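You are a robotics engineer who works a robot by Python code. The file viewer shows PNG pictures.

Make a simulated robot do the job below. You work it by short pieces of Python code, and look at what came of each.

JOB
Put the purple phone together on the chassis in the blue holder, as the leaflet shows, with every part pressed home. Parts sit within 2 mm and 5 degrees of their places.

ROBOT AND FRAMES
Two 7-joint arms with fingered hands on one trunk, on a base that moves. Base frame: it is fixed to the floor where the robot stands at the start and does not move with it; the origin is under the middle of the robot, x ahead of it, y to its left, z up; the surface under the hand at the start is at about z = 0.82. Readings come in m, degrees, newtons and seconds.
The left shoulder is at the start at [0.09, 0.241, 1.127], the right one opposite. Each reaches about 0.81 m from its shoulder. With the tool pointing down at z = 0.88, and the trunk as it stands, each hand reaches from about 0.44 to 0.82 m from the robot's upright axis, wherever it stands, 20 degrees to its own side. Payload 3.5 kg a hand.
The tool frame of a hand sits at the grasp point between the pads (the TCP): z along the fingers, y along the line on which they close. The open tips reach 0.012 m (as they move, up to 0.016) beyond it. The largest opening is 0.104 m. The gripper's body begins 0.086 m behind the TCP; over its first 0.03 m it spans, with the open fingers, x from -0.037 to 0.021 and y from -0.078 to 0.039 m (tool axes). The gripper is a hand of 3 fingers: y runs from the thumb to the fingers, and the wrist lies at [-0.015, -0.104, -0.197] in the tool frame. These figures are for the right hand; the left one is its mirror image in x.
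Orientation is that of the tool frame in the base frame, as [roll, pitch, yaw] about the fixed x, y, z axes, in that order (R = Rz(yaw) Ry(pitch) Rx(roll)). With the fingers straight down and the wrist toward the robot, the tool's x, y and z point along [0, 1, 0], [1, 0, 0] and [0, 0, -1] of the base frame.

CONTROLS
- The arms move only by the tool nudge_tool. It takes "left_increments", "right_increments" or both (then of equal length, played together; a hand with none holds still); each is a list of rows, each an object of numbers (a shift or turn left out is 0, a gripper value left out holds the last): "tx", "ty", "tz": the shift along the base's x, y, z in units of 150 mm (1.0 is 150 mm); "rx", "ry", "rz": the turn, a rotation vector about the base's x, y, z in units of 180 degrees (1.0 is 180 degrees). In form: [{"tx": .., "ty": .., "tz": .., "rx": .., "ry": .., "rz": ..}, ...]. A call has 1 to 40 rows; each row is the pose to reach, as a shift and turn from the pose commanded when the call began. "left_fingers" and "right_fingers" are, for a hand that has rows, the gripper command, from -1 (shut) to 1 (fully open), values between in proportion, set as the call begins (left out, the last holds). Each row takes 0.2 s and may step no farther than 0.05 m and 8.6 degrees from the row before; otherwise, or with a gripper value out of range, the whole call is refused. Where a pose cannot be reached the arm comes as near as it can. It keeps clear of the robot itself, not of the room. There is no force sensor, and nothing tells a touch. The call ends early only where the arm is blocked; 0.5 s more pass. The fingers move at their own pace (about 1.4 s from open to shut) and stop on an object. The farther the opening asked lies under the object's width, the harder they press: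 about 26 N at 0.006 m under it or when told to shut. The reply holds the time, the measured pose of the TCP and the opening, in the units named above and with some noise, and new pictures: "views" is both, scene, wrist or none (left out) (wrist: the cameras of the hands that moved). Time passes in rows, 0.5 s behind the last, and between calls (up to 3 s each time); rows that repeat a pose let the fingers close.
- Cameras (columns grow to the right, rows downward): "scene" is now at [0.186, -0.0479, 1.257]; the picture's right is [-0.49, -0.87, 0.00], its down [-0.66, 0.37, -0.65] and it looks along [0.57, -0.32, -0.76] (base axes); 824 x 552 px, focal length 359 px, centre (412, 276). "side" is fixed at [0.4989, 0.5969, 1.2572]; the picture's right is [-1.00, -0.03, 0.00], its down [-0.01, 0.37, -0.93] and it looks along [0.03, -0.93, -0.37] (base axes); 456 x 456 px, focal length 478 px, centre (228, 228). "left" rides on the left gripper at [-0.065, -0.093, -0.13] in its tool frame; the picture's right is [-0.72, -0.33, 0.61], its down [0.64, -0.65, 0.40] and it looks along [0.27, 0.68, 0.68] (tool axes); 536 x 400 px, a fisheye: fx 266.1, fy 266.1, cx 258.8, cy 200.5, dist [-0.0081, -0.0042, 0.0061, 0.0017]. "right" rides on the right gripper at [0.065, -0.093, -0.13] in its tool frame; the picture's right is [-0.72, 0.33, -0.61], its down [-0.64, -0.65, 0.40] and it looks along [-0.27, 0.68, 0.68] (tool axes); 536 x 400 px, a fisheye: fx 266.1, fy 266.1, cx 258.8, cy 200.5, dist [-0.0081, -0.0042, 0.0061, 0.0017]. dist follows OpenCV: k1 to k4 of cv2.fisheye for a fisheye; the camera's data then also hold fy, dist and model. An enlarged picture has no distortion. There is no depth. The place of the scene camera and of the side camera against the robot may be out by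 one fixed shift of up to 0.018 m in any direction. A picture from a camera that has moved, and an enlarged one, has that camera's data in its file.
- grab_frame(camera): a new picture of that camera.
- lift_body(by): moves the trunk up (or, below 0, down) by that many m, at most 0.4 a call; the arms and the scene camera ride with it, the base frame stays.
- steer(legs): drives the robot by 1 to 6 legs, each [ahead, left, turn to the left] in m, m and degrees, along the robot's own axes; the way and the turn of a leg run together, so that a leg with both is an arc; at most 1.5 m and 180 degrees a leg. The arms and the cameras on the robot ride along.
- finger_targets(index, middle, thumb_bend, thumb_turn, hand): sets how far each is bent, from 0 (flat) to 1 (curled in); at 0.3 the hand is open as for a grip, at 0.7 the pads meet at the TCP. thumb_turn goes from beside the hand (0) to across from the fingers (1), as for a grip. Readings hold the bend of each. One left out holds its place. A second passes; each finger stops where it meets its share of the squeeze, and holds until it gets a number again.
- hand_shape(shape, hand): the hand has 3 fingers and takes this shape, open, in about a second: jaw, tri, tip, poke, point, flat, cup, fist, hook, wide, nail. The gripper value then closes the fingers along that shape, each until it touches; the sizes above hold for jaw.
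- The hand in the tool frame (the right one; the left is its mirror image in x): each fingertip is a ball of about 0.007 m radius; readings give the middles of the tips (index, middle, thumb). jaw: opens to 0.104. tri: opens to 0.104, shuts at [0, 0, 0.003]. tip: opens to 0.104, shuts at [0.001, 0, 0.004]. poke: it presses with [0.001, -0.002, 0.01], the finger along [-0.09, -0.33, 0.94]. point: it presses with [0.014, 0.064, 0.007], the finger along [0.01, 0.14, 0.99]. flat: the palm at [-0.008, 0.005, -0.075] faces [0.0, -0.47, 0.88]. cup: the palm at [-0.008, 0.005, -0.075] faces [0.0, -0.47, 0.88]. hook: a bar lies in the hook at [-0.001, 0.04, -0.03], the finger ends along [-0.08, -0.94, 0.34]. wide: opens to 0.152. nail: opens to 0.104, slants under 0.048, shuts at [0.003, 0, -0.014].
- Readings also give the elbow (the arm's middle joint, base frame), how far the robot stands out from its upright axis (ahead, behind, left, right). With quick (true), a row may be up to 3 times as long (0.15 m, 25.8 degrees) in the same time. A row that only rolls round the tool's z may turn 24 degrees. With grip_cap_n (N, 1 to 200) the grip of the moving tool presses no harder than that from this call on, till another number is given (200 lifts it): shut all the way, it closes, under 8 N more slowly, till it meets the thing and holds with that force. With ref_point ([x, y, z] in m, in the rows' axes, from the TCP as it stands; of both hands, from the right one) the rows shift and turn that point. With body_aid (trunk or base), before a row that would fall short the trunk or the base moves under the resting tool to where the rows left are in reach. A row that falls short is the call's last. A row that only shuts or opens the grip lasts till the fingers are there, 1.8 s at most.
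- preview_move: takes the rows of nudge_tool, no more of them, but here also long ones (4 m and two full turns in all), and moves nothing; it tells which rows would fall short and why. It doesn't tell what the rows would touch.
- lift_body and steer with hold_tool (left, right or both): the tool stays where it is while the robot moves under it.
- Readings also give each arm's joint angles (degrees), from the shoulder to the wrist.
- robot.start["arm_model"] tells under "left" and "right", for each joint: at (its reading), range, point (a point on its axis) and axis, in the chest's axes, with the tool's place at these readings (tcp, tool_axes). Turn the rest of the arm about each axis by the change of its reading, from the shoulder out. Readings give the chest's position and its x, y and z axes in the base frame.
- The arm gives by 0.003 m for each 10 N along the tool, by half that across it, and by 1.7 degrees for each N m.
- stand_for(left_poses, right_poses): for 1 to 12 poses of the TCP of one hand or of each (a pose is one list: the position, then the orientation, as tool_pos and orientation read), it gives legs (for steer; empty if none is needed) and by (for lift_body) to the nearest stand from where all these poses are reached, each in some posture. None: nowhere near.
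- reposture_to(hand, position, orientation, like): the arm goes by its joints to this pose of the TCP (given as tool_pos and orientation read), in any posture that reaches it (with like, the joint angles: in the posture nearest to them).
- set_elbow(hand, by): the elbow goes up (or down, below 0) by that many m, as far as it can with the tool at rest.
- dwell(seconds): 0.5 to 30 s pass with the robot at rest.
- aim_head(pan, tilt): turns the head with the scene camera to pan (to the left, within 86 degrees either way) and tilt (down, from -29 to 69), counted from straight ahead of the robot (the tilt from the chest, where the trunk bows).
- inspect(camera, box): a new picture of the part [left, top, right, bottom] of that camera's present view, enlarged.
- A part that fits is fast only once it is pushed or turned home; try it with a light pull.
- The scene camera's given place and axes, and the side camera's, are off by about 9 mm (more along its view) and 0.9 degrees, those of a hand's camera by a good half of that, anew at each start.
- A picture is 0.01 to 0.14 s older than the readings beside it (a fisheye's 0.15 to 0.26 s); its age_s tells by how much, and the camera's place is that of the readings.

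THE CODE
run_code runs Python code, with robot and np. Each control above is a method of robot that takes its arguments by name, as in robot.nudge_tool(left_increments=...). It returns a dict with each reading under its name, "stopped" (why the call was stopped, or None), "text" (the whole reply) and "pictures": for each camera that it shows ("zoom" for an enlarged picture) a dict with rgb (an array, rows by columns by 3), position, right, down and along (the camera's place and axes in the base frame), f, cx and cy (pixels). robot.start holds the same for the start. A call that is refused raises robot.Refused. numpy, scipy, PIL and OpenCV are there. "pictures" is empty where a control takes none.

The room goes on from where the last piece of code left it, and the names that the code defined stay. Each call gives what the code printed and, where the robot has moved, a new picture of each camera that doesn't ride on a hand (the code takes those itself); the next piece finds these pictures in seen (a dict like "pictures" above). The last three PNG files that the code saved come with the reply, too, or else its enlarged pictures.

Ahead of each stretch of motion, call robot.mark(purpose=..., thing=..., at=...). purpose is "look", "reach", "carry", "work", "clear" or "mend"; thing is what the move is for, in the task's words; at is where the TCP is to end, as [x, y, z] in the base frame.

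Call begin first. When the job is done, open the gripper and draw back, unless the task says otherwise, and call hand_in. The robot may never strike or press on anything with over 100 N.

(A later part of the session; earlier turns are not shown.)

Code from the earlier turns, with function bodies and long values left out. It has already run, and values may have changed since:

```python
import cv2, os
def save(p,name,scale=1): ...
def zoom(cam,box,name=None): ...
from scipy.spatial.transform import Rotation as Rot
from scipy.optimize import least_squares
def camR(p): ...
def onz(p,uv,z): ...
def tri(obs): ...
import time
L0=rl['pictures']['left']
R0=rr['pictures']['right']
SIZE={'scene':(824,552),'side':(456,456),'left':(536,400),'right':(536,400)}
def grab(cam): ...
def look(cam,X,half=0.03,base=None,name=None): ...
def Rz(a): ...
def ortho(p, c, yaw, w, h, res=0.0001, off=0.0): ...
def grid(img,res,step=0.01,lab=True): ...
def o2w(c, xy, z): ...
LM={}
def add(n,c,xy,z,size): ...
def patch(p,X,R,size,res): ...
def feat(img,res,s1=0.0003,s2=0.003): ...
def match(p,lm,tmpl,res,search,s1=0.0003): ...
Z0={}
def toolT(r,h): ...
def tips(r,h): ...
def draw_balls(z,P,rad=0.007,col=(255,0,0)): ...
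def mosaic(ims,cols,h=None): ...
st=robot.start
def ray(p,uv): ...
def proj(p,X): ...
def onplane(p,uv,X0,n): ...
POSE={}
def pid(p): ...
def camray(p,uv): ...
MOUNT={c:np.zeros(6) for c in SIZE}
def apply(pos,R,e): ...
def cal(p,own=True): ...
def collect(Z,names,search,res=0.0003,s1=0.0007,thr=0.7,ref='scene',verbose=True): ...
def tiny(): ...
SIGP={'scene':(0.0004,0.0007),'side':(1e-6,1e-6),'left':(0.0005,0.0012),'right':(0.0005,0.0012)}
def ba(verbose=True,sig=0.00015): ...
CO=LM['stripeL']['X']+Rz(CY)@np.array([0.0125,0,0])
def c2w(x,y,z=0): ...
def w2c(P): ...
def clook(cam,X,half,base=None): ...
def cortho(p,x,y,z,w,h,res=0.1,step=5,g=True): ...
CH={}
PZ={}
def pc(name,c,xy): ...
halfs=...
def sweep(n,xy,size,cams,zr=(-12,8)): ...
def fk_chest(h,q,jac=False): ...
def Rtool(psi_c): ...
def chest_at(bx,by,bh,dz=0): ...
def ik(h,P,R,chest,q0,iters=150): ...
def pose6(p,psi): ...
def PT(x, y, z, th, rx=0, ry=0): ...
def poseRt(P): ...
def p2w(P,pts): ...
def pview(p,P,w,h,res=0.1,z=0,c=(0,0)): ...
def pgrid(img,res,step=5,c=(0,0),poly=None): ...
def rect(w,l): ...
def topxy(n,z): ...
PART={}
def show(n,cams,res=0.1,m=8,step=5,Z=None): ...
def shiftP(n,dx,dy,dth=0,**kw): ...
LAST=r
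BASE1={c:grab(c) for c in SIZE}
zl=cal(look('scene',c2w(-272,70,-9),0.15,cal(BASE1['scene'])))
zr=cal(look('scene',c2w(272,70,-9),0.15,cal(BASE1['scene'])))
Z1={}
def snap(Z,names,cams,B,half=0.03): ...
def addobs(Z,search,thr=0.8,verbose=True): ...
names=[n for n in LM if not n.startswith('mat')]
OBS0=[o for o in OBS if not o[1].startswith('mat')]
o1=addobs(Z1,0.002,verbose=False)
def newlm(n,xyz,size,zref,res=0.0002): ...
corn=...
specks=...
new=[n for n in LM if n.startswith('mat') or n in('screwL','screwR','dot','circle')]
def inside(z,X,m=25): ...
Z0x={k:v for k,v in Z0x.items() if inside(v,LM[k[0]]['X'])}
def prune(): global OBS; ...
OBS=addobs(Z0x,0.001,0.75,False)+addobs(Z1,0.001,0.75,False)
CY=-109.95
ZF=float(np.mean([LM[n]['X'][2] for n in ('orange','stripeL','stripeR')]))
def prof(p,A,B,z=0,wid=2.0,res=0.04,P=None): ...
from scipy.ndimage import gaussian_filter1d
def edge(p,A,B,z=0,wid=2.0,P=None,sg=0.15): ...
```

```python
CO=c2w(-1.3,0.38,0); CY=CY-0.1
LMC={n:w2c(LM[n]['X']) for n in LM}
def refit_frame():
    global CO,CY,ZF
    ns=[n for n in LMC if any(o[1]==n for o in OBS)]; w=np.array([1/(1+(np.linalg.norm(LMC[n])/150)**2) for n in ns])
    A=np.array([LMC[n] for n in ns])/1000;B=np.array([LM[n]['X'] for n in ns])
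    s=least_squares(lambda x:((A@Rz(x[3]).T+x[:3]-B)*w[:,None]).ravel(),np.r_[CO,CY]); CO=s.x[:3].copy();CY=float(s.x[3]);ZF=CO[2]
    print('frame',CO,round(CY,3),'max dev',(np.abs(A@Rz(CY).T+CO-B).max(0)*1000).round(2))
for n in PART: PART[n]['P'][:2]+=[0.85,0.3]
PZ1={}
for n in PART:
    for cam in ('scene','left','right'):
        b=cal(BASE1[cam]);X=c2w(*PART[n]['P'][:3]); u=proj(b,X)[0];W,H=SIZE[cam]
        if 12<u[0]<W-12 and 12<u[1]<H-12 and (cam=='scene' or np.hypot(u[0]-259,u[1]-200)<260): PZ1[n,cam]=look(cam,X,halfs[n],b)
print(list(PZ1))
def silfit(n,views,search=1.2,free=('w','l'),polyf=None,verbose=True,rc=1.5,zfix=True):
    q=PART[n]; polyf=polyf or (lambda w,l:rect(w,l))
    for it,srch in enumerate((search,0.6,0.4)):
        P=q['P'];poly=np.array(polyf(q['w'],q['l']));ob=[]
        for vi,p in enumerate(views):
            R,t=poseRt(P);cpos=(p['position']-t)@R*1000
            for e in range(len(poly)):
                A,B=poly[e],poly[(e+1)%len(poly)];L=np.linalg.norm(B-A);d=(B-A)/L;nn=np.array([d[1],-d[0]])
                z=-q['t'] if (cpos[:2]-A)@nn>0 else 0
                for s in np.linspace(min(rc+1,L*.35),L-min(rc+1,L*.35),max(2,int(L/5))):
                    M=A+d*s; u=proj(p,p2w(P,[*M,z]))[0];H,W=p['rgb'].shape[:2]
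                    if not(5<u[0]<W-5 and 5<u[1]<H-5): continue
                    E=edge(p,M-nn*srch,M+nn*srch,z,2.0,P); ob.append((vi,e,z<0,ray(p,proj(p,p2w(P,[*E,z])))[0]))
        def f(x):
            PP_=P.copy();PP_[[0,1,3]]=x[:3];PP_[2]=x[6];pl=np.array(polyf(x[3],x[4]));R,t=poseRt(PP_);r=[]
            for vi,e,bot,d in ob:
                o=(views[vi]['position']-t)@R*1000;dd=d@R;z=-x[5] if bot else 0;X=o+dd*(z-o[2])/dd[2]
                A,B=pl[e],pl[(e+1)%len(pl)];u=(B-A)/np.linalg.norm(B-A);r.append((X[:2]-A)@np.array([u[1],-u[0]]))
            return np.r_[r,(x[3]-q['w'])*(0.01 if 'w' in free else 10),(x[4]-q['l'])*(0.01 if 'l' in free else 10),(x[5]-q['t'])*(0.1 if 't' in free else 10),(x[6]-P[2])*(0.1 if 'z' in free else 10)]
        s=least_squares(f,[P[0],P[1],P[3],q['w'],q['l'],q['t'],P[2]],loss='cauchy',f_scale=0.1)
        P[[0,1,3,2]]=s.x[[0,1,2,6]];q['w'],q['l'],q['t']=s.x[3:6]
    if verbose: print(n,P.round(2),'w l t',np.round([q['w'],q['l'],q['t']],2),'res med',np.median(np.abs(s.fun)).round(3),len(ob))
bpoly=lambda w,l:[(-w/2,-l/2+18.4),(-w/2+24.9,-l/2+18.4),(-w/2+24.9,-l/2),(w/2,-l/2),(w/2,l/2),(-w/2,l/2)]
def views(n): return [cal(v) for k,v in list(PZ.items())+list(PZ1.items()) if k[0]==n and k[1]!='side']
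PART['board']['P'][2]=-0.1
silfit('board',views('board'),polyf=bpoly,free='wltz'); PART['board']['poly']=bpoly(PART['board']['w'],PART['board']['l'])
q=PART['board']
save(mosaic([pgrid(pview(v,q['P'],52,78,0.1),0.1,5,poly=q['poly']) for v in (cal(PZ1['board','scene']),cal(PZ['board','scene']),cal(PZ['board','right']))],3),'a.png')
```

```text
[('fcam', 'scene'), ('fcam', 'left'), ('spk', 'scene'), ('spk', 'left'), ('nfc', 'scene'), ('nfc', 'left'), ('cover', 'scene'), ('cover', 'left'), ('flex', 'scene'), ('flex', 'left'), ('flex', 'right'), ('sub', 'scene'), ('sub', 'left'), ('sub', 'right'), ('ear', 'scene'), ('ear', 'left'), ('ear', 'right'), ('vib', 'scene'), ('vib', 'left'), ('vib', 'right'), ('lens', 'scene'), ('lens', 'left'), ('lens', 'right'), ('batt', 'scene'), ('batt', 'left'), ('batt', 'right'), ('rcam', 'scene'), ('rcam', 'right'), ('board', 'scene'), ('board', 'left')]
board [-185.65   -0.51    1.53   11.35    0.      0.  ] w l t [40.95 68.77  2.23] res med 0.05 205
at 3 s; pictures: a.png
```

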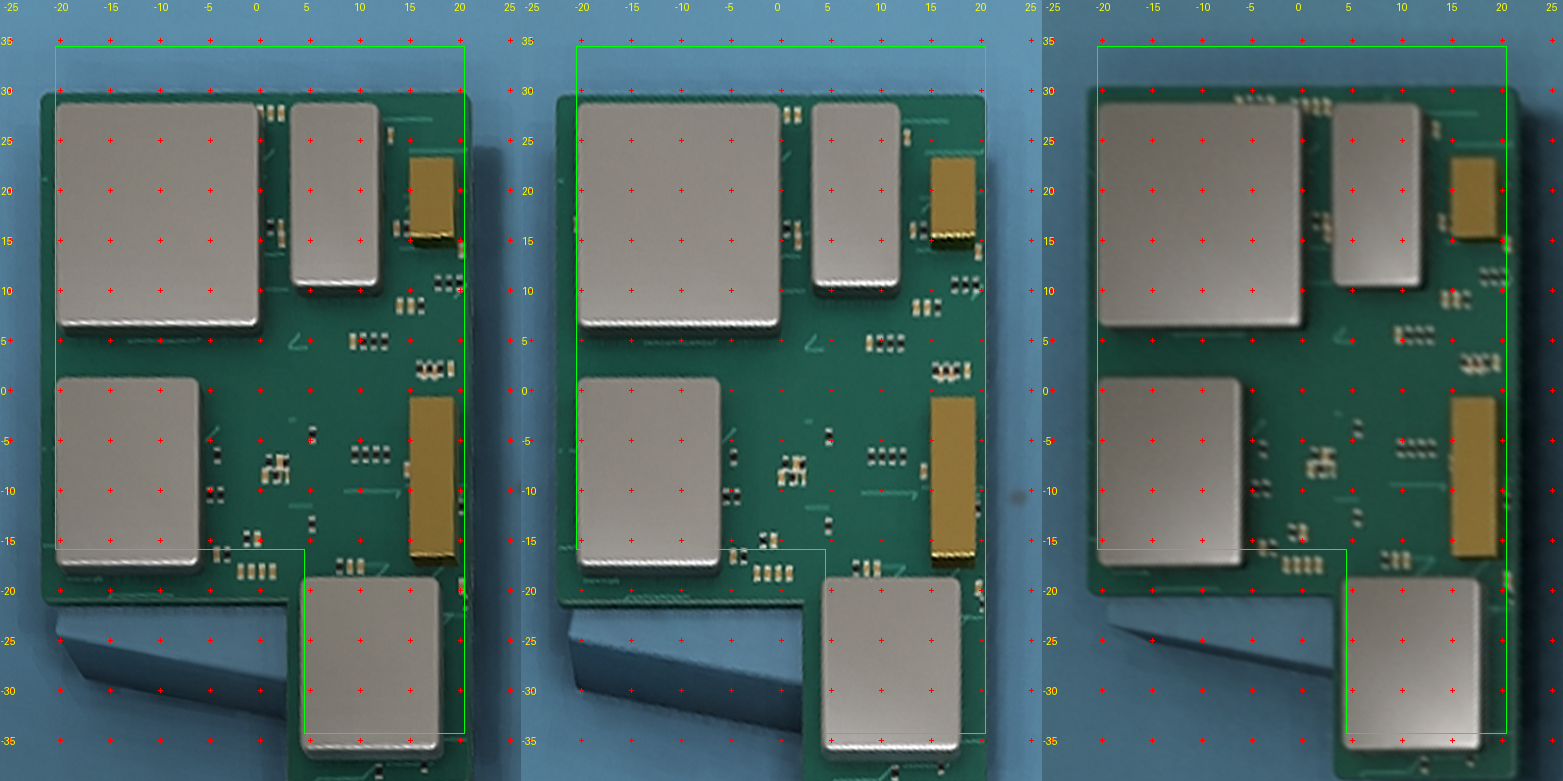

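```python
PART['board'].update(P=PT(-185.6,-4.6,-0.1,11.35),w=43.1,l=69.4,t=1.0)
silfit('board',views('board'),search=0.7,polyf=bpoly,free='wltz'); PART['board']['poly']=bpoly(PART['board']['w'],PART['board']['l'])
q=PART['board']
save(mosaic([pgrid(pview(v,q['P'],52,78,0.1),0.1,5,poly=q['poly']) for v in (cal(PZ1['board','scene']),cal(PZ['board','left']),cal(PZ['board','right']))],3),'a.png')
ims=[]
for n in ('fcam','spk','nfc','sub','ear','lens','batt','rcam','cover','flex','vib'):
    q=PART[n]; m=max(q['w'],q['l'])+8; res=m/400
    ims.append(pgrid(pview(cal(PZ1[n,'scene']),q['P'],m,m,res),res,2 if m<20 else 5 if m<70 else 20,poly=rect(q['w'],q['l'])))
save(mosaic(ims,4),'b.png')
```

```text
board [-186.1    -4.26   -0.53   11.39    0.      0.  ] w l t [43.23 69.77  0.35] res med 0.032 205
at 3 s; pictures: a.png, b.png
```

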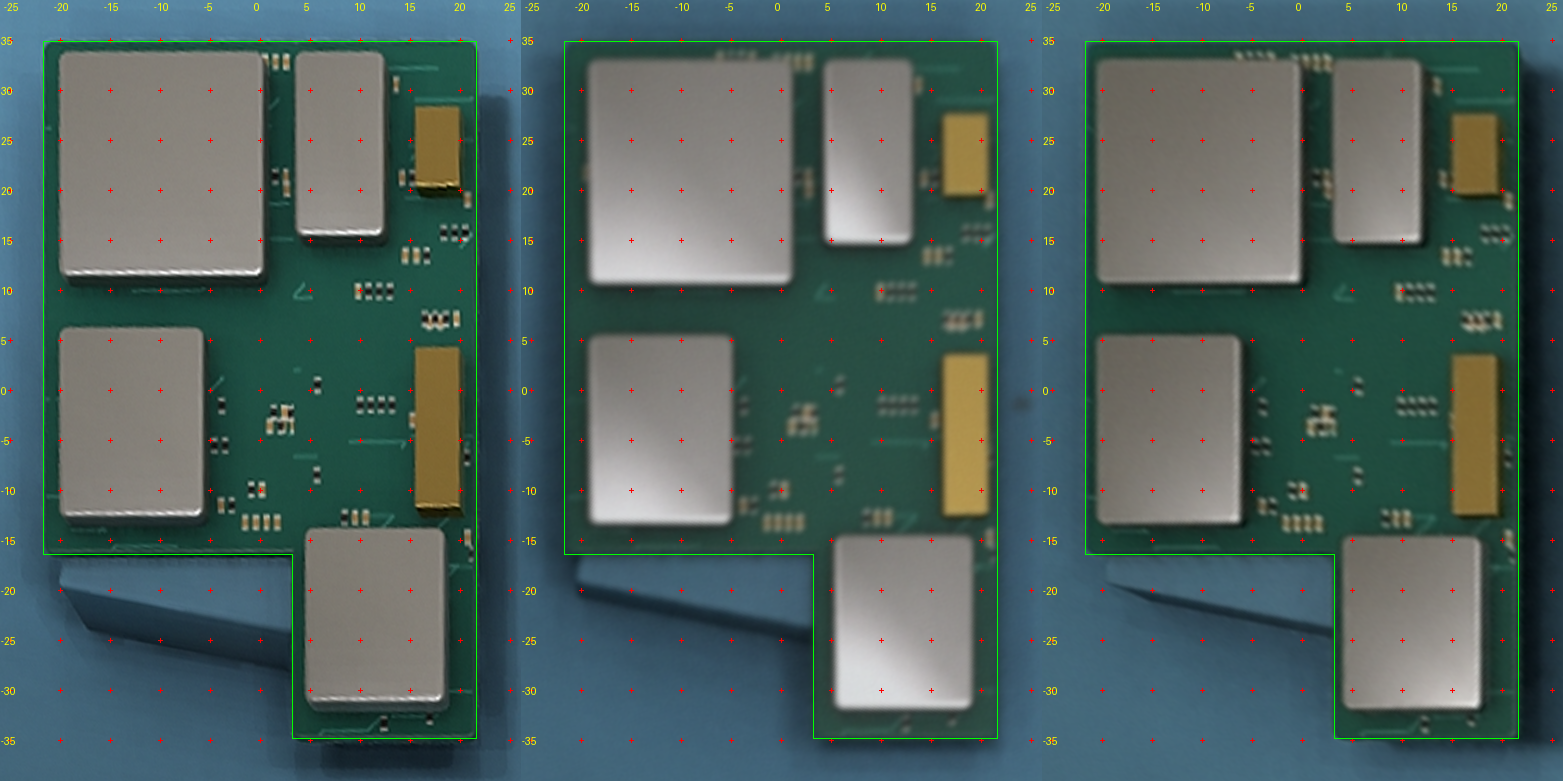

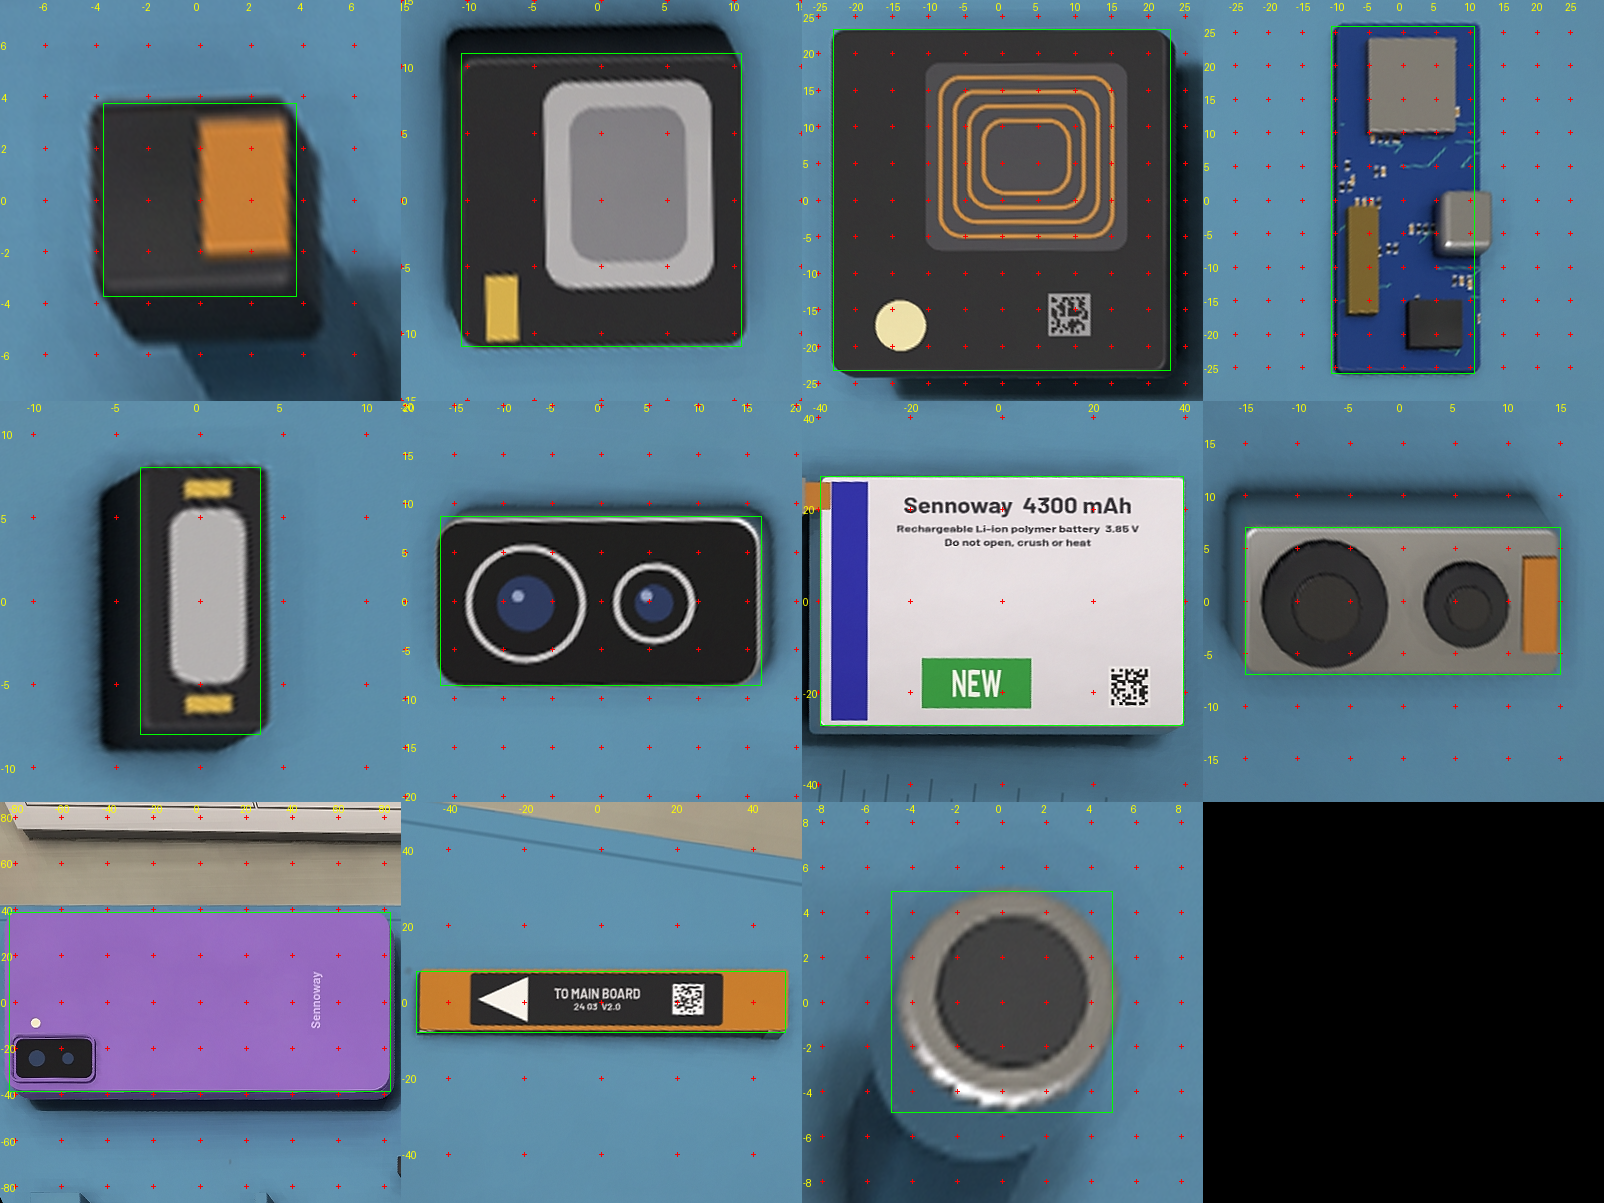

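```python
PART['board']['P'][2]=-0.2;PART['board']['t']=0.9
silfit('board',views('board'),search=0.5,polyf=bpoly,free='wl'); PART['board']['poly']=bpoly(PART['board']['w'],PART['board']['l'])
shiftP('fcam',-0.4,0.2);shiftP('sub',0.6,0.4);shiftP('ear',0.5,0.2);shiftP('flex',0.5,0.5);shiftP('cover',-1,0,w=166,l=78);shiftP('vib',0.3,0.2);shiftP('nfc',-0.3,0);shiftP('spk',0.3,0);shiftP('lens',-0.3,-0.1);shiftP('rcam',0,-0.1)
for n,fr,rc in (('fcam','wl',1),('spk','wl',1.5),('nfc','wl',2),('sub','wl',1),('ear','wl',1),('cover','wl',9)):
    silfit(n,views(n),search=0.8,free=fr,rc=rc)
from scipy.interpolate import PchipInterpolator
CMD={h:toolT(LAST,h) for h in ('left','right')}
for h in CMD: CMD[h]=(CMD[h][0],Rot.from_euler('xyz',[180,0,70.7],degrees=True).as_matrix())
def psi_of(R): return (np.degrees(np.arctan2(R[1,1],R[0,1]))-CY)%360
PSI={h:psi_of(CMD[h][1]) for h in CMD}
TILT={h:np.zeros(2) for h in CMD}
def cmdc(h): return np.r_[w2c(CMD[h][0]),PSI[h],TILT[h]]
def Rfull(v): return Rz(CY)@Rot.from_rotvec(np.radians([v[4],v[5],0])).as_matrix()@Rz(-CY)@Rtool(v[3])
def path(h,wps,v=40,w=7.5,nmin=2,n=None):
    # waypoints [x,y,z,psi(,tiltx,tilty)] in the chassis frame; one flowing path with eased ends
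    c=cmdc(h); W=[c]
    for p in wps: W.append(np.r_[p,W[-1][len(p):]])
    W=np.array(W,float)
    seg=np.maximum(np.maximum(np.linalg.norm(np.diff(W[:,:3],axis=0),axis=1)/v,np.linalg.norm(np.diff(W[:,3:],axis=0),axis=1)/w),1e-3)
    s=np.r_[0,np.cumsum(seg**0.8)]; f=PchipInterpolator(s,W) if len(W)>2 else (lambda t:W[0]+np.outer(t/s[-1],W[1]-W[0]))
    D=f(np.linspace(0,s[-1],600)); ds=np.maximum(np.linalg.norm(np.diff(D[:,:3],axis=0),axis=1)/v,np.linalg.norm(np.diff(D[:,3:],axis=0),axis=1)/w); S=np.r_[0,np.cumsum(ds+1e-9)]
    N=n or max(nmin,int(np.ceil(S[-1]))+(2 if S[-1]>1.5 else 1))
    k=np.arange(N)+0.5; vel=np.minimum(1,np.minimum(k/2.0,(N-k)/2.0)); u=np.cumsum(vel)/vel.sum()*S[-1]
    return np.array([np.interp(u,S,D[:,i]) for i in range(6)]).T
def rows(h,Q):
    p0,R0_=CMD[h]; out=[]
    for q in Q:
        t=(c2w(*q[:3])-p0)/0.15; rv=Rot.from_matrix(Rfull(q)@R0_.T).as_rotvec()/np.pi
        out.append(dict(tx=float(t[0]),ty=float(t[1]),tz=float(t[2]),rx=float(rv[0]),ry=float(rv[1]),rz=float(rv[2])))
    return out
def gv(mm): return float(np.clip(mm/104*2-1,-1,1))
LOG=[]
def status(r,hs=('left','right')):
    for h in hs:
        p,R=toolT(r,h); print(h,'tcp',w2c(p).round(1),'psi %.1f'%psi_of(R),'cmd',cmdc(h).round(1),'w %.1f'%(r[h+'_grip_width']*1000),'tips',(np.array(r[h+'_fingertips'])*1000).round(1).tolist(),'bend',r[h+'_bend'],'q',np.round(r[h+'_joint angles']).tolist())
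    print('t',r['time_s'],'stopped',r['stopped'],'chest',r['chest position'])
def run(Qs,grip={},cap=None,quiet=False):
    global LAST
    N=max(len(Q) for Q in Qs.values()); kw={}
    for h,Q in Qs.items():
        Q=np.array(Q); Q=np.r_[Q,np.repeat(Q[-1:],N-len(Q),0)]; kw[h+'_increments']=rows(h,Q)
        if h in grip: kw[h+'_fingers']=gv(grip[h])
    if cap: kw['grip_cap_n']=cap
    r=robot.nudge_tool(**kw); LAST=r
    for h,Q in Qs.items():
        q=np.array(Q[-1]); CMD[h]=(c2w(*q[:3]),Rfull(q)); PSI[h]=q[3]; TILT[h]=q[4:6].copy()
    LOG.append((r,{h:CMD[h] for h in CMD}))
    if not quiet or r['stopped']: status(r,list(Qs))
    extra=[l for l in r['text'].split('\n') if l.split(':')[0] not in r]
    if extra: print('NOTE',extra)
    return r
def prev(h,Q):
    r=robot.preview_move(**{h+'_increments':rows(h,Q)}); print(r['text'])
def mark(purpose,thing,p): robot.mark(purpose=purpose,thing=thing,at=[round(float(v),4) for v in c2w(*p[:3])])
print(cmdc('left'),cmdc('right'))
Q=path('left',[[-186,0,45,11.4]]); print(Q.round(1)); prev('left',Q); tiny()
```

```text
board [-186.08   -4.32   -0.21   11.35    0.      0.  ] w l t [43.05 69.46  0.89] res med 0.041 205
fcam [-179.83   89.97    1.4    -0.11    0.      0.  ] w l t [7.63 7.24 2.7 ] res med 0.021 40
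spk [-261.91   30.94   -6.31  201.95    0.      0.  ] w l t [21.39 21.8   2.7 ] res med 0.024 80
nfc [-359.45   -9.92    0.49    0.01    0.      0.  ] w l t [45.53 46.66  1.77] res med 0.024 180
sub [310.13 152.24  -8.11  10.87   0.     0.  ] w l t [21.08 51.6   0.99] res med 0.026 140
ear [307.03  85.76  -6.4   20.78   0.     0.  ] w l t [ 7.75 15.86  2.6 ] res med 0.017 50
cover [-269.5   159.7     2.68    0.      0.      0.  ] w l t [166.43  77.8    4.16] res med 0.024 480
[-14.4548  10.1049 399.0966  90.75     0.       0.    ] [345.1829   6.4837 256.4966  90.75     0.       0.    ]
[[ -18.4    9.9  391.    88.9    0.     0. ]
 [ -30.     9.2  366.9   83.5    0.     0. ]
 [ -45.6    8.3  334.7   76.3    0.     0. ]
 [ -61.2    7.3  302.5   69.1    0.     0. ]
 [ -76.8    6.4  270.3   61.9    0.     0. ]
 [ -92.4    5.5  238.1   54.7    0.     0. ]
 [-108.     4.6  206.    47.5    0.     0. ]
 [-123.6    3.7  173.8   40.3    0.     0. ]
 [-139.2    2.8  141.6   33.     0.     0. ]
 [-154.8    1.8  109.4   25.8    0.     0. ]
 [-170.4    0.9   77.2   18.6    0.     0. ]
 [-182.1    0.2   53.    13.2    0.     0. ]
 [-186.     0.    45.    11.4    0.     0. ]]
every row is in reach
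left fingertips at the last pose, as now bent (base frame): [[0.512, -0.12, 0.876], [0.529, -0.124, 0.875], [0.535, -0.005, 0.877]]
at 3 s; pictures: scene, side, t.png
```

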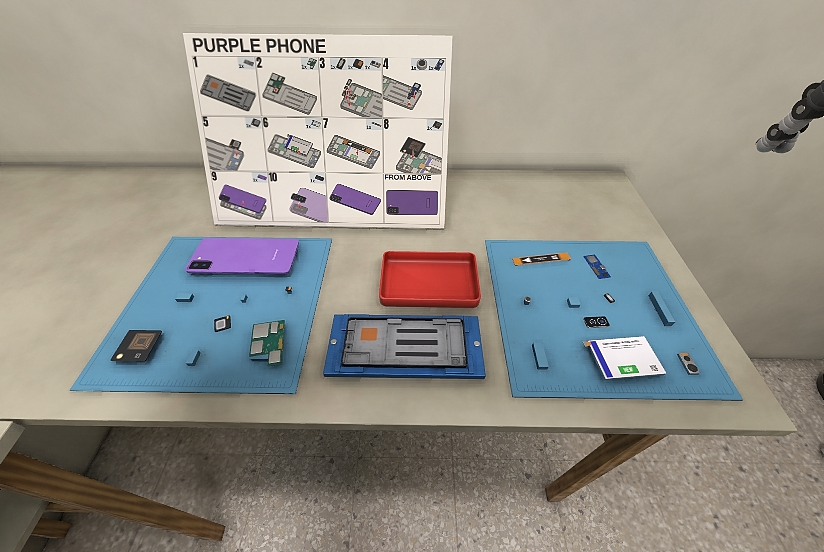

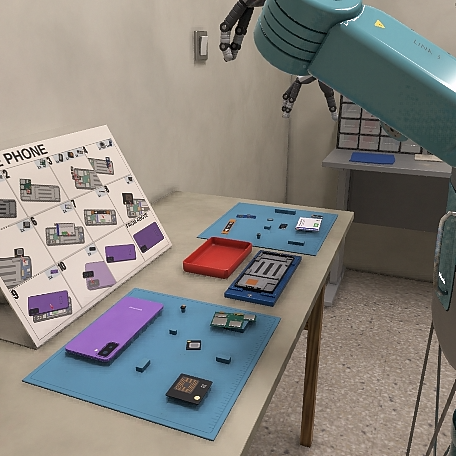

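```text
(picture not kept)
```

```python
PB=PART['board']['P']; g=w2c(p2w(PB,[0,4,0])[0]); print(g)
mark('reach','main board',[g[0],g[1],10])
r=robot.hand_shape(shape='nail',hand='left'); status(r,['left'])
r=run({'left':path('left',[[g[0],g[1],30,11.35]])},{'left':48})
B={c:grab(c) for c in ('scene','side','left')}
X=c2w(g[0],g[1],25)
V={c:clook(c,X,0.04,B[c]) for c in B}
save(mosaic([draw_balls(V[c],tips(r,'left')) for c in V],3,552),'a.png')
save(B['left'],'b.png',1.5)
```

```text
[-186.8649   -0.3983   -0.2105]
left tcp [-14.5  10.1 399.1] psi 90.8 cmd [-14.5  10.1 399.1  90.8   0.    0. ] w 103.1 tips [[-1.3, 58.6, 3.1], [9.0, -2.7, -41.6], [0.5, -58.6, 2.0]] bend [0.31, 0.9, 0.3, 0.97] q [128.0, 13.0, -62.0, 89.0, 79.0, -115.0, 72.0]
t 4.0 stopped None chest [0.0874, -0.1269, 1.1306]
left tcp [-187.4   -3.7   32.7] psi 11.1 cmd [-186.9   -0.4   30.    11.3    0.     0. ] w 48.6 tips [[-1.3, 31.2, -13.3], [9.0, -3.6, -47.1], [-0.6, -31.6, -14.0]] bend [0.6, 0.93, 0.39, 1.0] q [75.0, 62.0, -71.0, 110.0, 100.0, -60.0, -39.0]
t 7.2 stopped None chest [0.0868, -0.1268, 1.1326]
at 7 s; pictures: scene, side, b.png
```

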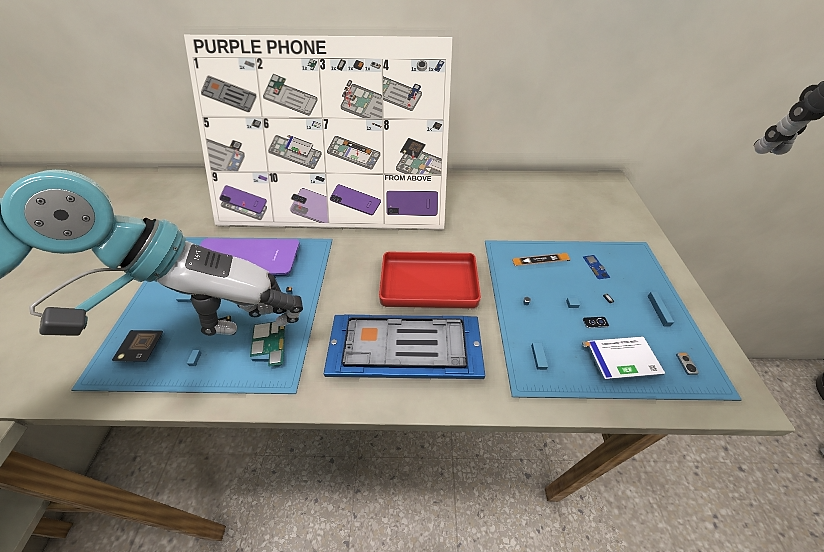

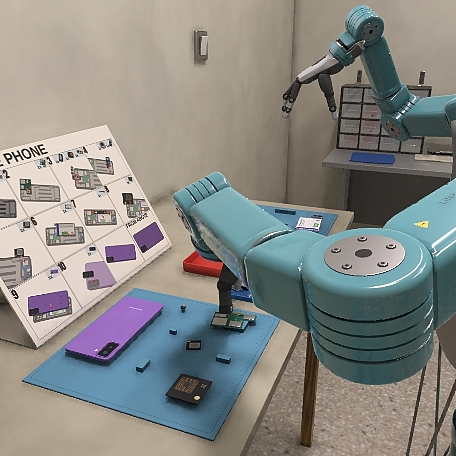

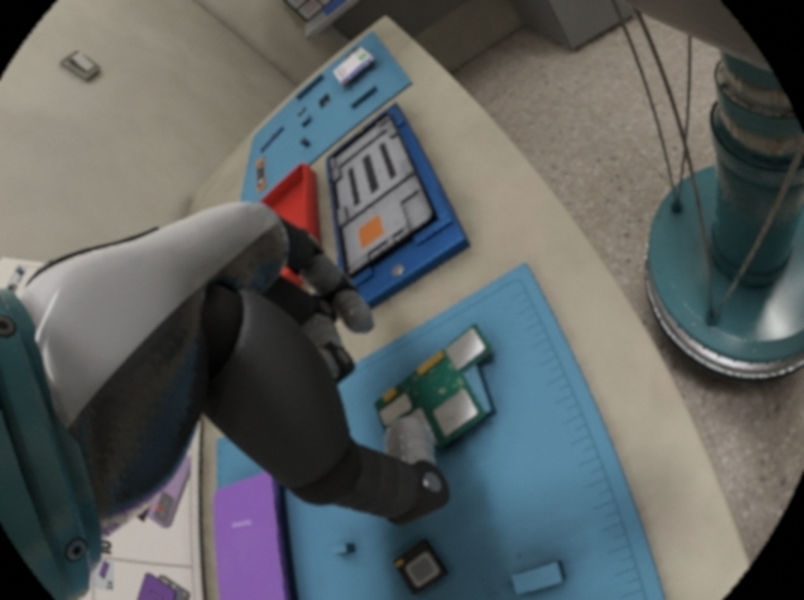

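```python
def register(cam,names=None,B=None,half=0.018,search=0.004,thr=0.8,keep=True,verbose=True,near=None,maxn=9,sig=None):
    b=B or grab(cam); k=pid(b); bc=cal(b)
    if cam=='scene': 
        POSE[k]['sig']=(0.002,0.002)
        if not POSE[k]['e'].any(): POSE[k]['e']=SCENE_E.copy()
        bc=cal(b)
    cand=[]
    for n in (names or ACTIVE):
        X=LM[n]['X'];u=proj(bc,X)[0];W,H=SIZE[cam];d=X-bc['position'];dist=np.linalg.norm(d)
        if 10<u[0]<W-10 and 10<u[1]<H-10 and d@bc['along']>0.03 and (cam in('scene','side') or np.hypot(u[0]-259,u[1]-200)<265) and abs(d@LM[n]['R'][:,2])/dist>0.25:
            cand.append((np.linalg.norm(X-near) if near is not None else dist,n))
    ob=[];Z={}
    for _,n in sorted(cand):
        if len(ob)>=maxn: break
        try: z=look(cam,LM[n]['X'],max(half,LM[n]['size']*0.7+search),bc)
        except robot.Refused: continue
        if pid(z)!=k: print('pose changed'); continue
        o=addobs({(n,cam):z},search,thr,False)
        if o: ob+=o; Z[n,cam]=z
    def solve(ob):
        sg=sig or POSE[k].get('sig',SIGP[cam]); sp=np.array([sg[1]]*3+[sg[0]]*3)*2
        pos0,R0_=apply(POSE[k]['pos'],POSE[k]['R'],MOUNT[cam]); X=np.array([LM[o[1]]['X'] for o in ob]); D=np.array([o[2] for o in ob])
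        def f(e,parts=False):
            pos,R=apply(pos0,R0_,e); c=(X-pos)@R.T; r=c-D*(c*D).sum(1,keepdims=True)
            return np.linalg.norm(r,axis=1)*1000 if parts else np.r_[(r/0.0001).ravel(),e/sp]
        s=least_squares(f,POSE[k]['e'],x_scale=0.001,loss='soft_l1'); POSE[k]['e']=s.x; return f(s.x,True)
    if len(ob)>=2:
        solve(ob); ob=addobs(Z,0.001,thr,False); res=solve(ob); ob=[o for o,e in zip(ob,res) if e<0.5]
        if verbose: print(cam,'reg e',np.degrees(POSE[k]['e'][:3]).round(2),(POSE[k]['e'][3:]*1000).round(1),dict(zip([n for n,_ in Z],res.round(2).tolist())))
        if keep and not any(o[0]==k for o in OBS): OBS.extend(ob)
    elif verbose: print(cam,'not registered',[o[1] for o in ob])
    return b
SCENE_E=POSE[pid(BASE1['scene'])]['e'].copy()
ACTIVE=[n for n in LM if any(o[1]==n for o in OBS) and n not in('matS8','circle')]
t=time.time()
Bs=register('scene',['orange','stripeR','matL_nr','matL_nl','matR_nl','matR_fr','lf_phone','lf_from','new','flexarrow']); Bl=register('left',maxn=10); print(time.time()-t)
V={'scene':clook('scene',X,0.04,Bs),'left':clook('left',X,0.04,Bl)}
save(mosaic([draw_balls(V[c],tips(LAST,'left')) for c in V],2,700),'a.png')
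print(w2c(cal(Bl)['position']),w2c(Bl['position']))
```

```text
scene reg e [ 0.01  0.01 -0.  ] [ 1.4 -1.   0.9] {'matR_nl': 0.03, 'stripeR': 0.02, 'matL_nr': 0.04, 'orange': 0.0, 'new': 0.03, 'flexarrow': 0.01, 'matL_nl': 0.02, 'lf_from': 0.02, 'lf_phone': 0.02}
left reg e [ 0.1  -0.   -0.06] [-0.6  0.   1. ] {'matS4': 0.14, 'boardc': 0.09, 'spk': 0.06, 'matL_nr': 0.02, 'screwL': 0.05, 'matS0': 0.02, 'orange': 0.04, 'stripeL': 0.13, 'matL_fr': 0.03, 'stripeR': 0.09}
17.355475902557373
[-262.7999  -80.6258  160.1895] [-266.7287  -85.9033  160.0966]
at 7 s; pictures: none, as the robot has not moved
```

```python
def mosaic(ims,cols,h=None):
    ims=[i['rgb'] if isinstance(i,dict) else i for i in ims]
    if h: ims=[cv2.resize(i,(int(i.shape[1]*h/i.shape[0]),h),interpolation=cv2.INTER_CUBIC if h>i.shape[0] else cv2.INTER_AREA) for i in ims]
    R_=[]
    for k in range(0,len(ims),cols):
        row=ims[k:k+cols];H=max(i.shape[0] for i in row)
        R_.append(np.concatenate([np.pad(i,((0,H-i.shape[0]),(0,2),(0,0))) for i in row],1))
    W=max(i.shape[1] for i in R_); M=np.concatenate([np.pad(i,((0,2),(0,W-i.shape[1]),(0,0))) for i in R_],0)
    s=min(1,1800/max(M.shape[:2]))
    return cv2.resize(M,None,fx=s,fy=s,interpolation=cv2.INTER_AREA) if s<1 else M
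save(mosaic([draw_balls(V[c],tips(LAST,'left')) for c in V],2,650),'a.png')
T=tips(LAST,'left')
ZZ=[clook('scene',T[2],0.014,Bs),clook('scene',T[0],0.014,Bs),clook('left',T[2],0.012,Bl),clook('left',T[0],0.012,Bl)]
save(mosaic([draw_balls(z,T) for z in ZZ],2,450),'b.png')
```

```text
at 7 s; pictures: a.png, b.png
```

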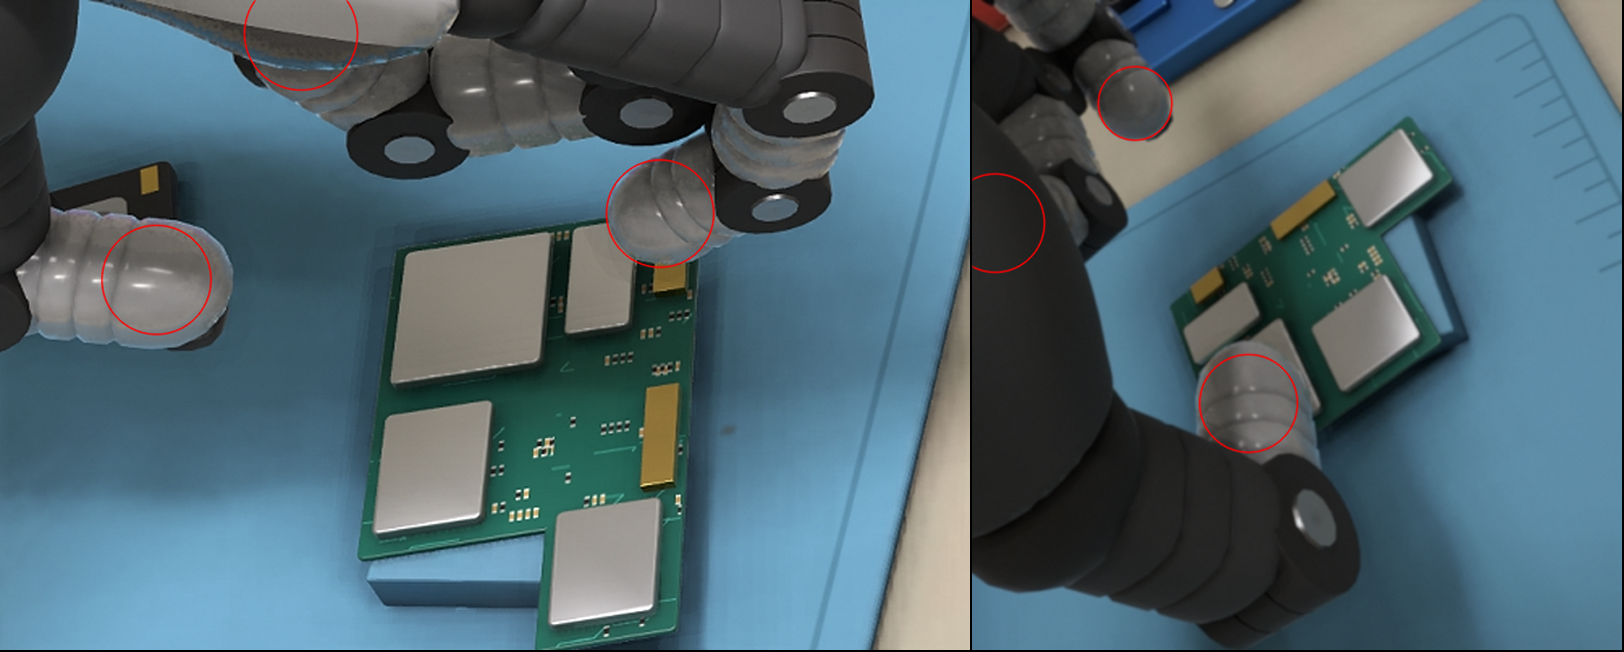

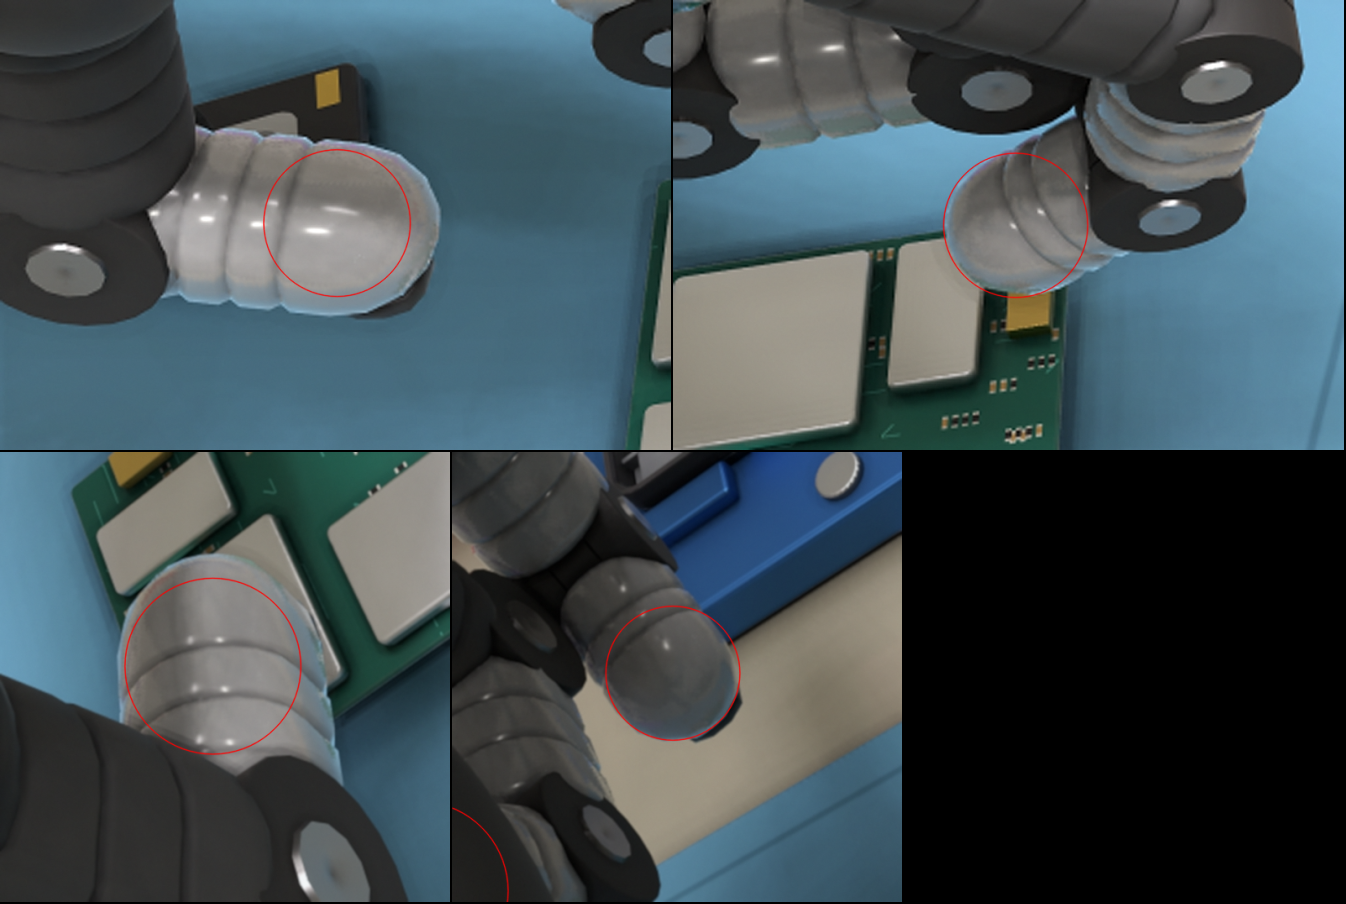

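```python
def relcam(r,h,p):
    tp,tR=toolT(r,h); raw=p.get('raw',p); return (np.array(raw['position'])-tp)@tR*1000, camR(raw)@tR
r1=LOG[0][0]
for r_,h,p in ((st,'left',L0),(st,'right',R0),(r1,'left',Bl),(r1,'right',grab('right'))):
    t_,R_=relcam(r_,h,p); print(h,t_.round(1),R_.round(4).ravel())
for i in range(3):
    print(w2c(grab('left')['position']).round(2))
r=robot.preview_move(left_increments=[dict(tx=0)]); print(r.keys()); print(r['text'])
Bd=grab('side')
save(mosaic([draw_balls(clook('side',c2w(-200,-2,30),0.035,Bd),tips(r1,'left')),clook('scene',tips(r1,'right').mean(0),0.07,Bs)],2,552),'a.png')
```

```text
left [ -64.4  -92.2 -128.7] [-0.7215 -0.3244  0.6117  0.638  -0.6548  0.4052  0.2691  0.6826  0.6794]
right [  65.   -92.9 -129.7] [-0.7177  0.3273 -0.6147 -0.6429 -0.6507  0.4041 -0.2677  0.6851  0.6774]
left [ -65.1  -93.3 -127.8] [-0.7213 -0.3241  0.6121  0.6381 -0.6545  0.4055  0.2692  0.6831  0.6789]
right [  65.7  -92.2 -128.5] [-0.7183  0.3253 -0.615  -0.6408 -0.6535  0.4029 -0.2708  0.6835  0.6779]
[-266.73  -85.9   160.1 ]
[-266.73  -85.9   160.1 ]
[-266.73  -85.9   160.1 ]
dict_keys(['stopped', 'text', 'every row is in reach', 'left fingertips at the last pose, as now bent (base frame)', 'pictures'])
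every row is in reach
left fingertips at the last pose, as now bent (base frame): [[0.521, -0.093, 0.878], [0.536, -0.06, 0.911], [0.53, -0.031, 0.878]]
at 7 s; pictures: scene, side, a.png
```

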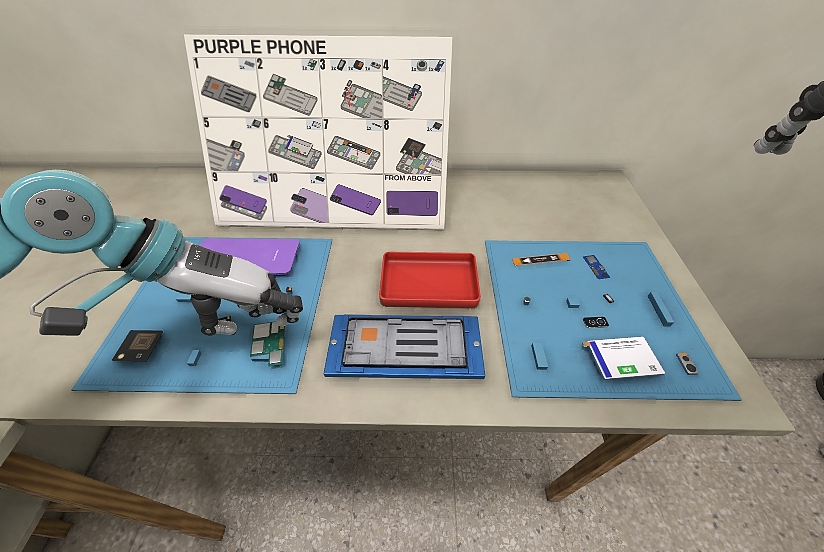

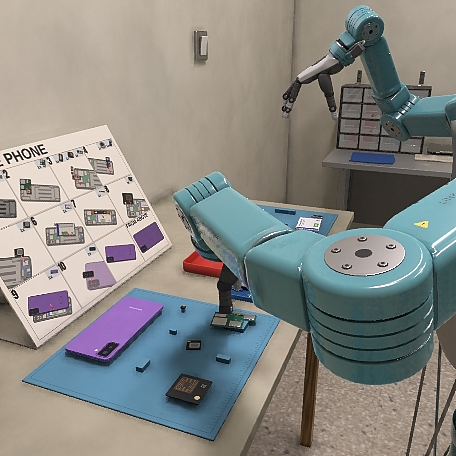

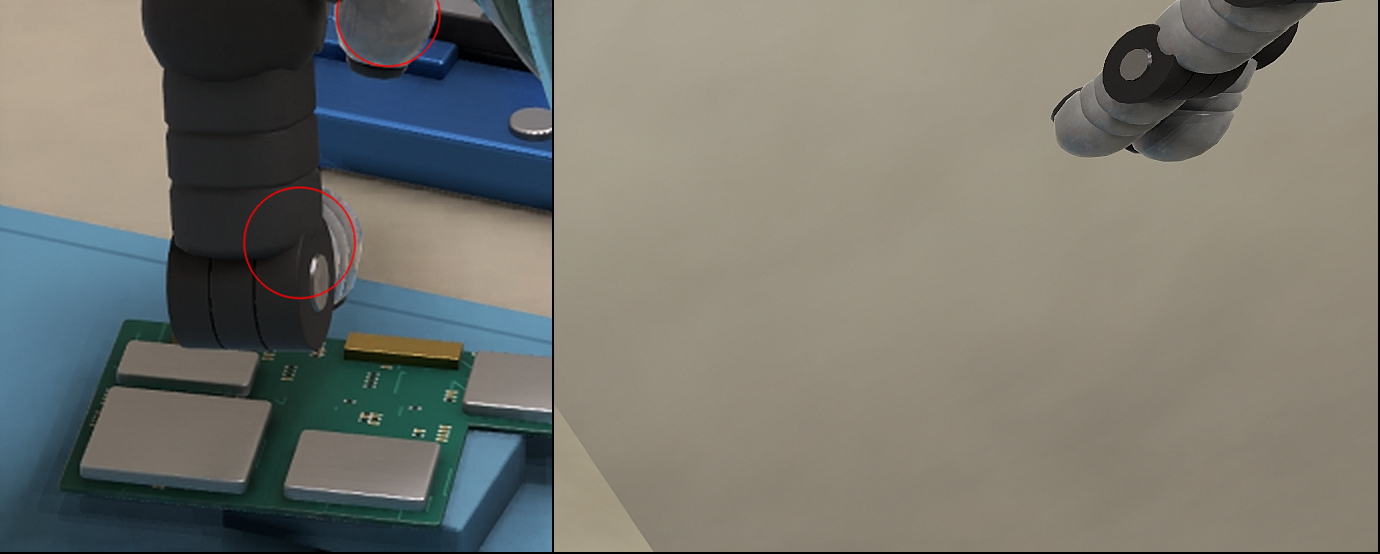

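```python
CAMT={'left':np.array([-0.065,-0.093,-0.13]),'right':np.array([0.065,-0.093,-0.13])}
Rl=relcam(st,'left',L0)[1]+relcam(r1,'left',Bl)[1]; Rr=relcam(st,'right',R0)[1]*2
Mx=np.diag([-1,1,1.]); Rm=Rl+np.diag([-1,1,1.])@Rr@Mx*np.array([[1],[1],[1]])
U,S_,Vt=np.linalg.svd(Rm); CAMR={'left':U@Vt}; CAMR['right']=np.diag([-1,1,1.])@CAMR['left']@Mx
print(CAMR)
def tcp_cam(b):
    h=b['cam']; pos,R=apply(POSE[pid(b)]['pos'],POSE[pid(b)]['R'],MOUNT[h]); pos,R=apply(pos,R,POSE[pid(b)]['e'])
    mt,mR=apply(CAMT[h],CAMR[h],MOUNT[h]); tR=R.T@mR; return pos-tR@mt,tR
def showtcp(b):
    p,R=tcp_cam(b); h=b['cam']; tl=Rot.from_matrix(Rz(-CY)@R@Rtool(psi_of(R)).T@Rz(CY)).as_rotvec(degrees=True)[:2]
    v=np.r_[w2c(p),psi_of(R),tl]; d=v-cmdc(h); d[3]=(d[3]+180)%360-180; print(h,'tcp by camera',v.round(2),'minus cmd',d.round(2)); return v
showtcp(Bl); tp,tR=tcp_cam(Bl)
def intool(X): return (np.array(X)-tp)@tR*1000
zs=clook('side',c2w(-200,-2,30),0.035,Bd)
a=552/450;b_=536/450
for n,ob in {'thumb disc':[(ZZ[0],(66*a,268*a)),(ZZ[2],(331*b_,410*b_)),(zs,(319*456/552,283*456/552))],'index dip disc':[(ZZ[1],(497*a,216*a)),(ZZ[3],(186*b_,72*b_))],
  'index ball':[(ZZ[1],(343*a,222*a)),(ZZ[3],(221*b_,221*b_)),(zs,(385*456/552,17*456/552))],'thumb ball':[(ZZ[0],(356*a,232*a)),(ZZ[2],(220*b_,200*b_))],
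  'index nail':[(ZZ[3],(272*b_,275*b_)),(zs,(378*456/552,73*456/552))],'thumb nail corner':[(ZZ[0],(418*a,308*a)),(zs,(345*456/552,300*456/552))]}.items():
    X,e=tri(ob); print(n,intool(X).round(1),np.round(np.array(e)*1000,2))
print([intool(t).round(1) for t in tips(r1,'left')])
tiny()
```

```text
{'left': array([[-0.7195, -0.3258,  0.6133],
       [ 0.6405, -0.6527,  0.4047],
       [ 0.2684,  0.684 ,  0.6783]]), 'right': array([[-0.7195,  0.3258, -0.6133],
       [-0.6405, -0.6527,  0.4047],
       [-0.2684,  0.684 ,  0.6783]])}
left tcp by camera [-186.9    -3.06   30.13   11.29   -0.     -0.28] minus cmd [-0.03 -2.67  0.13 -0.06 -0.   -0.28]
thumb disc [ -7.4 -52.5 -23.7] [0.4  0.49 0.33]
index dip disc [ -7.3  46.6 -20.7] [0.06 0.06]
index ball [ -1.7  30.6 -15.6] [0.2  0.26 0.19]
thumb ball [ -1.5 -30.9 -15.2] [0.01 0.01]
index nail [-1.4 26.6 -8.8] [0.13 0.13]
thumb nail corner [ -5.8 -27.8  -6.5] [0.56 0.56]
[array([ -2. ,  30.6, -15.8]), array([  8.3,  -4.1, -49.7]), array([ -1.1, -32.2, -16.6])]
at 7 s; pictures: t.png
```

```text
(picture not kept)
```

```python
CAMT['left']=np.array([-0.0648,-0.0926,-0.1281]);CAMT['right']=np.array([0.0652,-0.0926,-0.1285])
v=showtcp(Bl)
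def sync(h,v):
    CMD[h]=(c2w(*v[:3]),Rfull(v)); PSI[h]=PSI[h]+((v[3]-PSI[h]+180)%360-180); TILT[h]=v[4:6].copy()
v[4:6]=0; sync('left',v)
g=w2c(p2w(PB,[0,6.5,0])[0])
mark('reach','main board',[g[0],g[1],0])
r=robot.hand_shape(shape='nail',hand='right')
Ql=path('left',[[g[0]-0.2,g[1]+0.9,3,11.35]],n=5)
r=run({'left':Ql,'right':np.repeat(cmdc('right')[None],5,0)},{'right':26})
Bd=grab('side');T=tips(r,'right')
zs=clook('side',(T[0]+T[2])/2,0.03,Bd)
save(draw_balls(zs,T),'a.png',2)
```

```text
left tcp by camera [-187.26   -3.34   32.03   11.29   -0.     -0.28] minus cmd [-0.4  -2.94  2.03 -0.06 -0.   -0.28]
left tcp [-190.     5.3    2. ] psi 11.2 cmd [-187.6    3.     3.    11.4    0.     0. ] w 48.6 tips [[-1.3, 31.2, -13.3], [9.0, -3.6, -47.1], [-0.6, -31.6, -14.0]] bend [0.6, 0.93, 0.39, 1.0] q [75.0, 60.0, -74.0, 107.0, 100.0, -57.0, -42.0]
right tcp [345.2   6.5 256.5] psi 90.8 cmd [345.2   6.5 256.5  90.8   0.    0. ] w 28.3 tips [[3.5, 15.7, -16.1], [-9.3, -3.7, -49.0], [2.0, -23.1, -15.7]] bend [0.73, 0.94, 0.5, 1.0] q [74.0, 57.0, -17.0, 123.0, 70.0, -115.0, 41.0]
t 9.7 stopped None chest [0.0876, -0.1263, 1.1305]
at 10 s; pictures: scene, side, a.png
```

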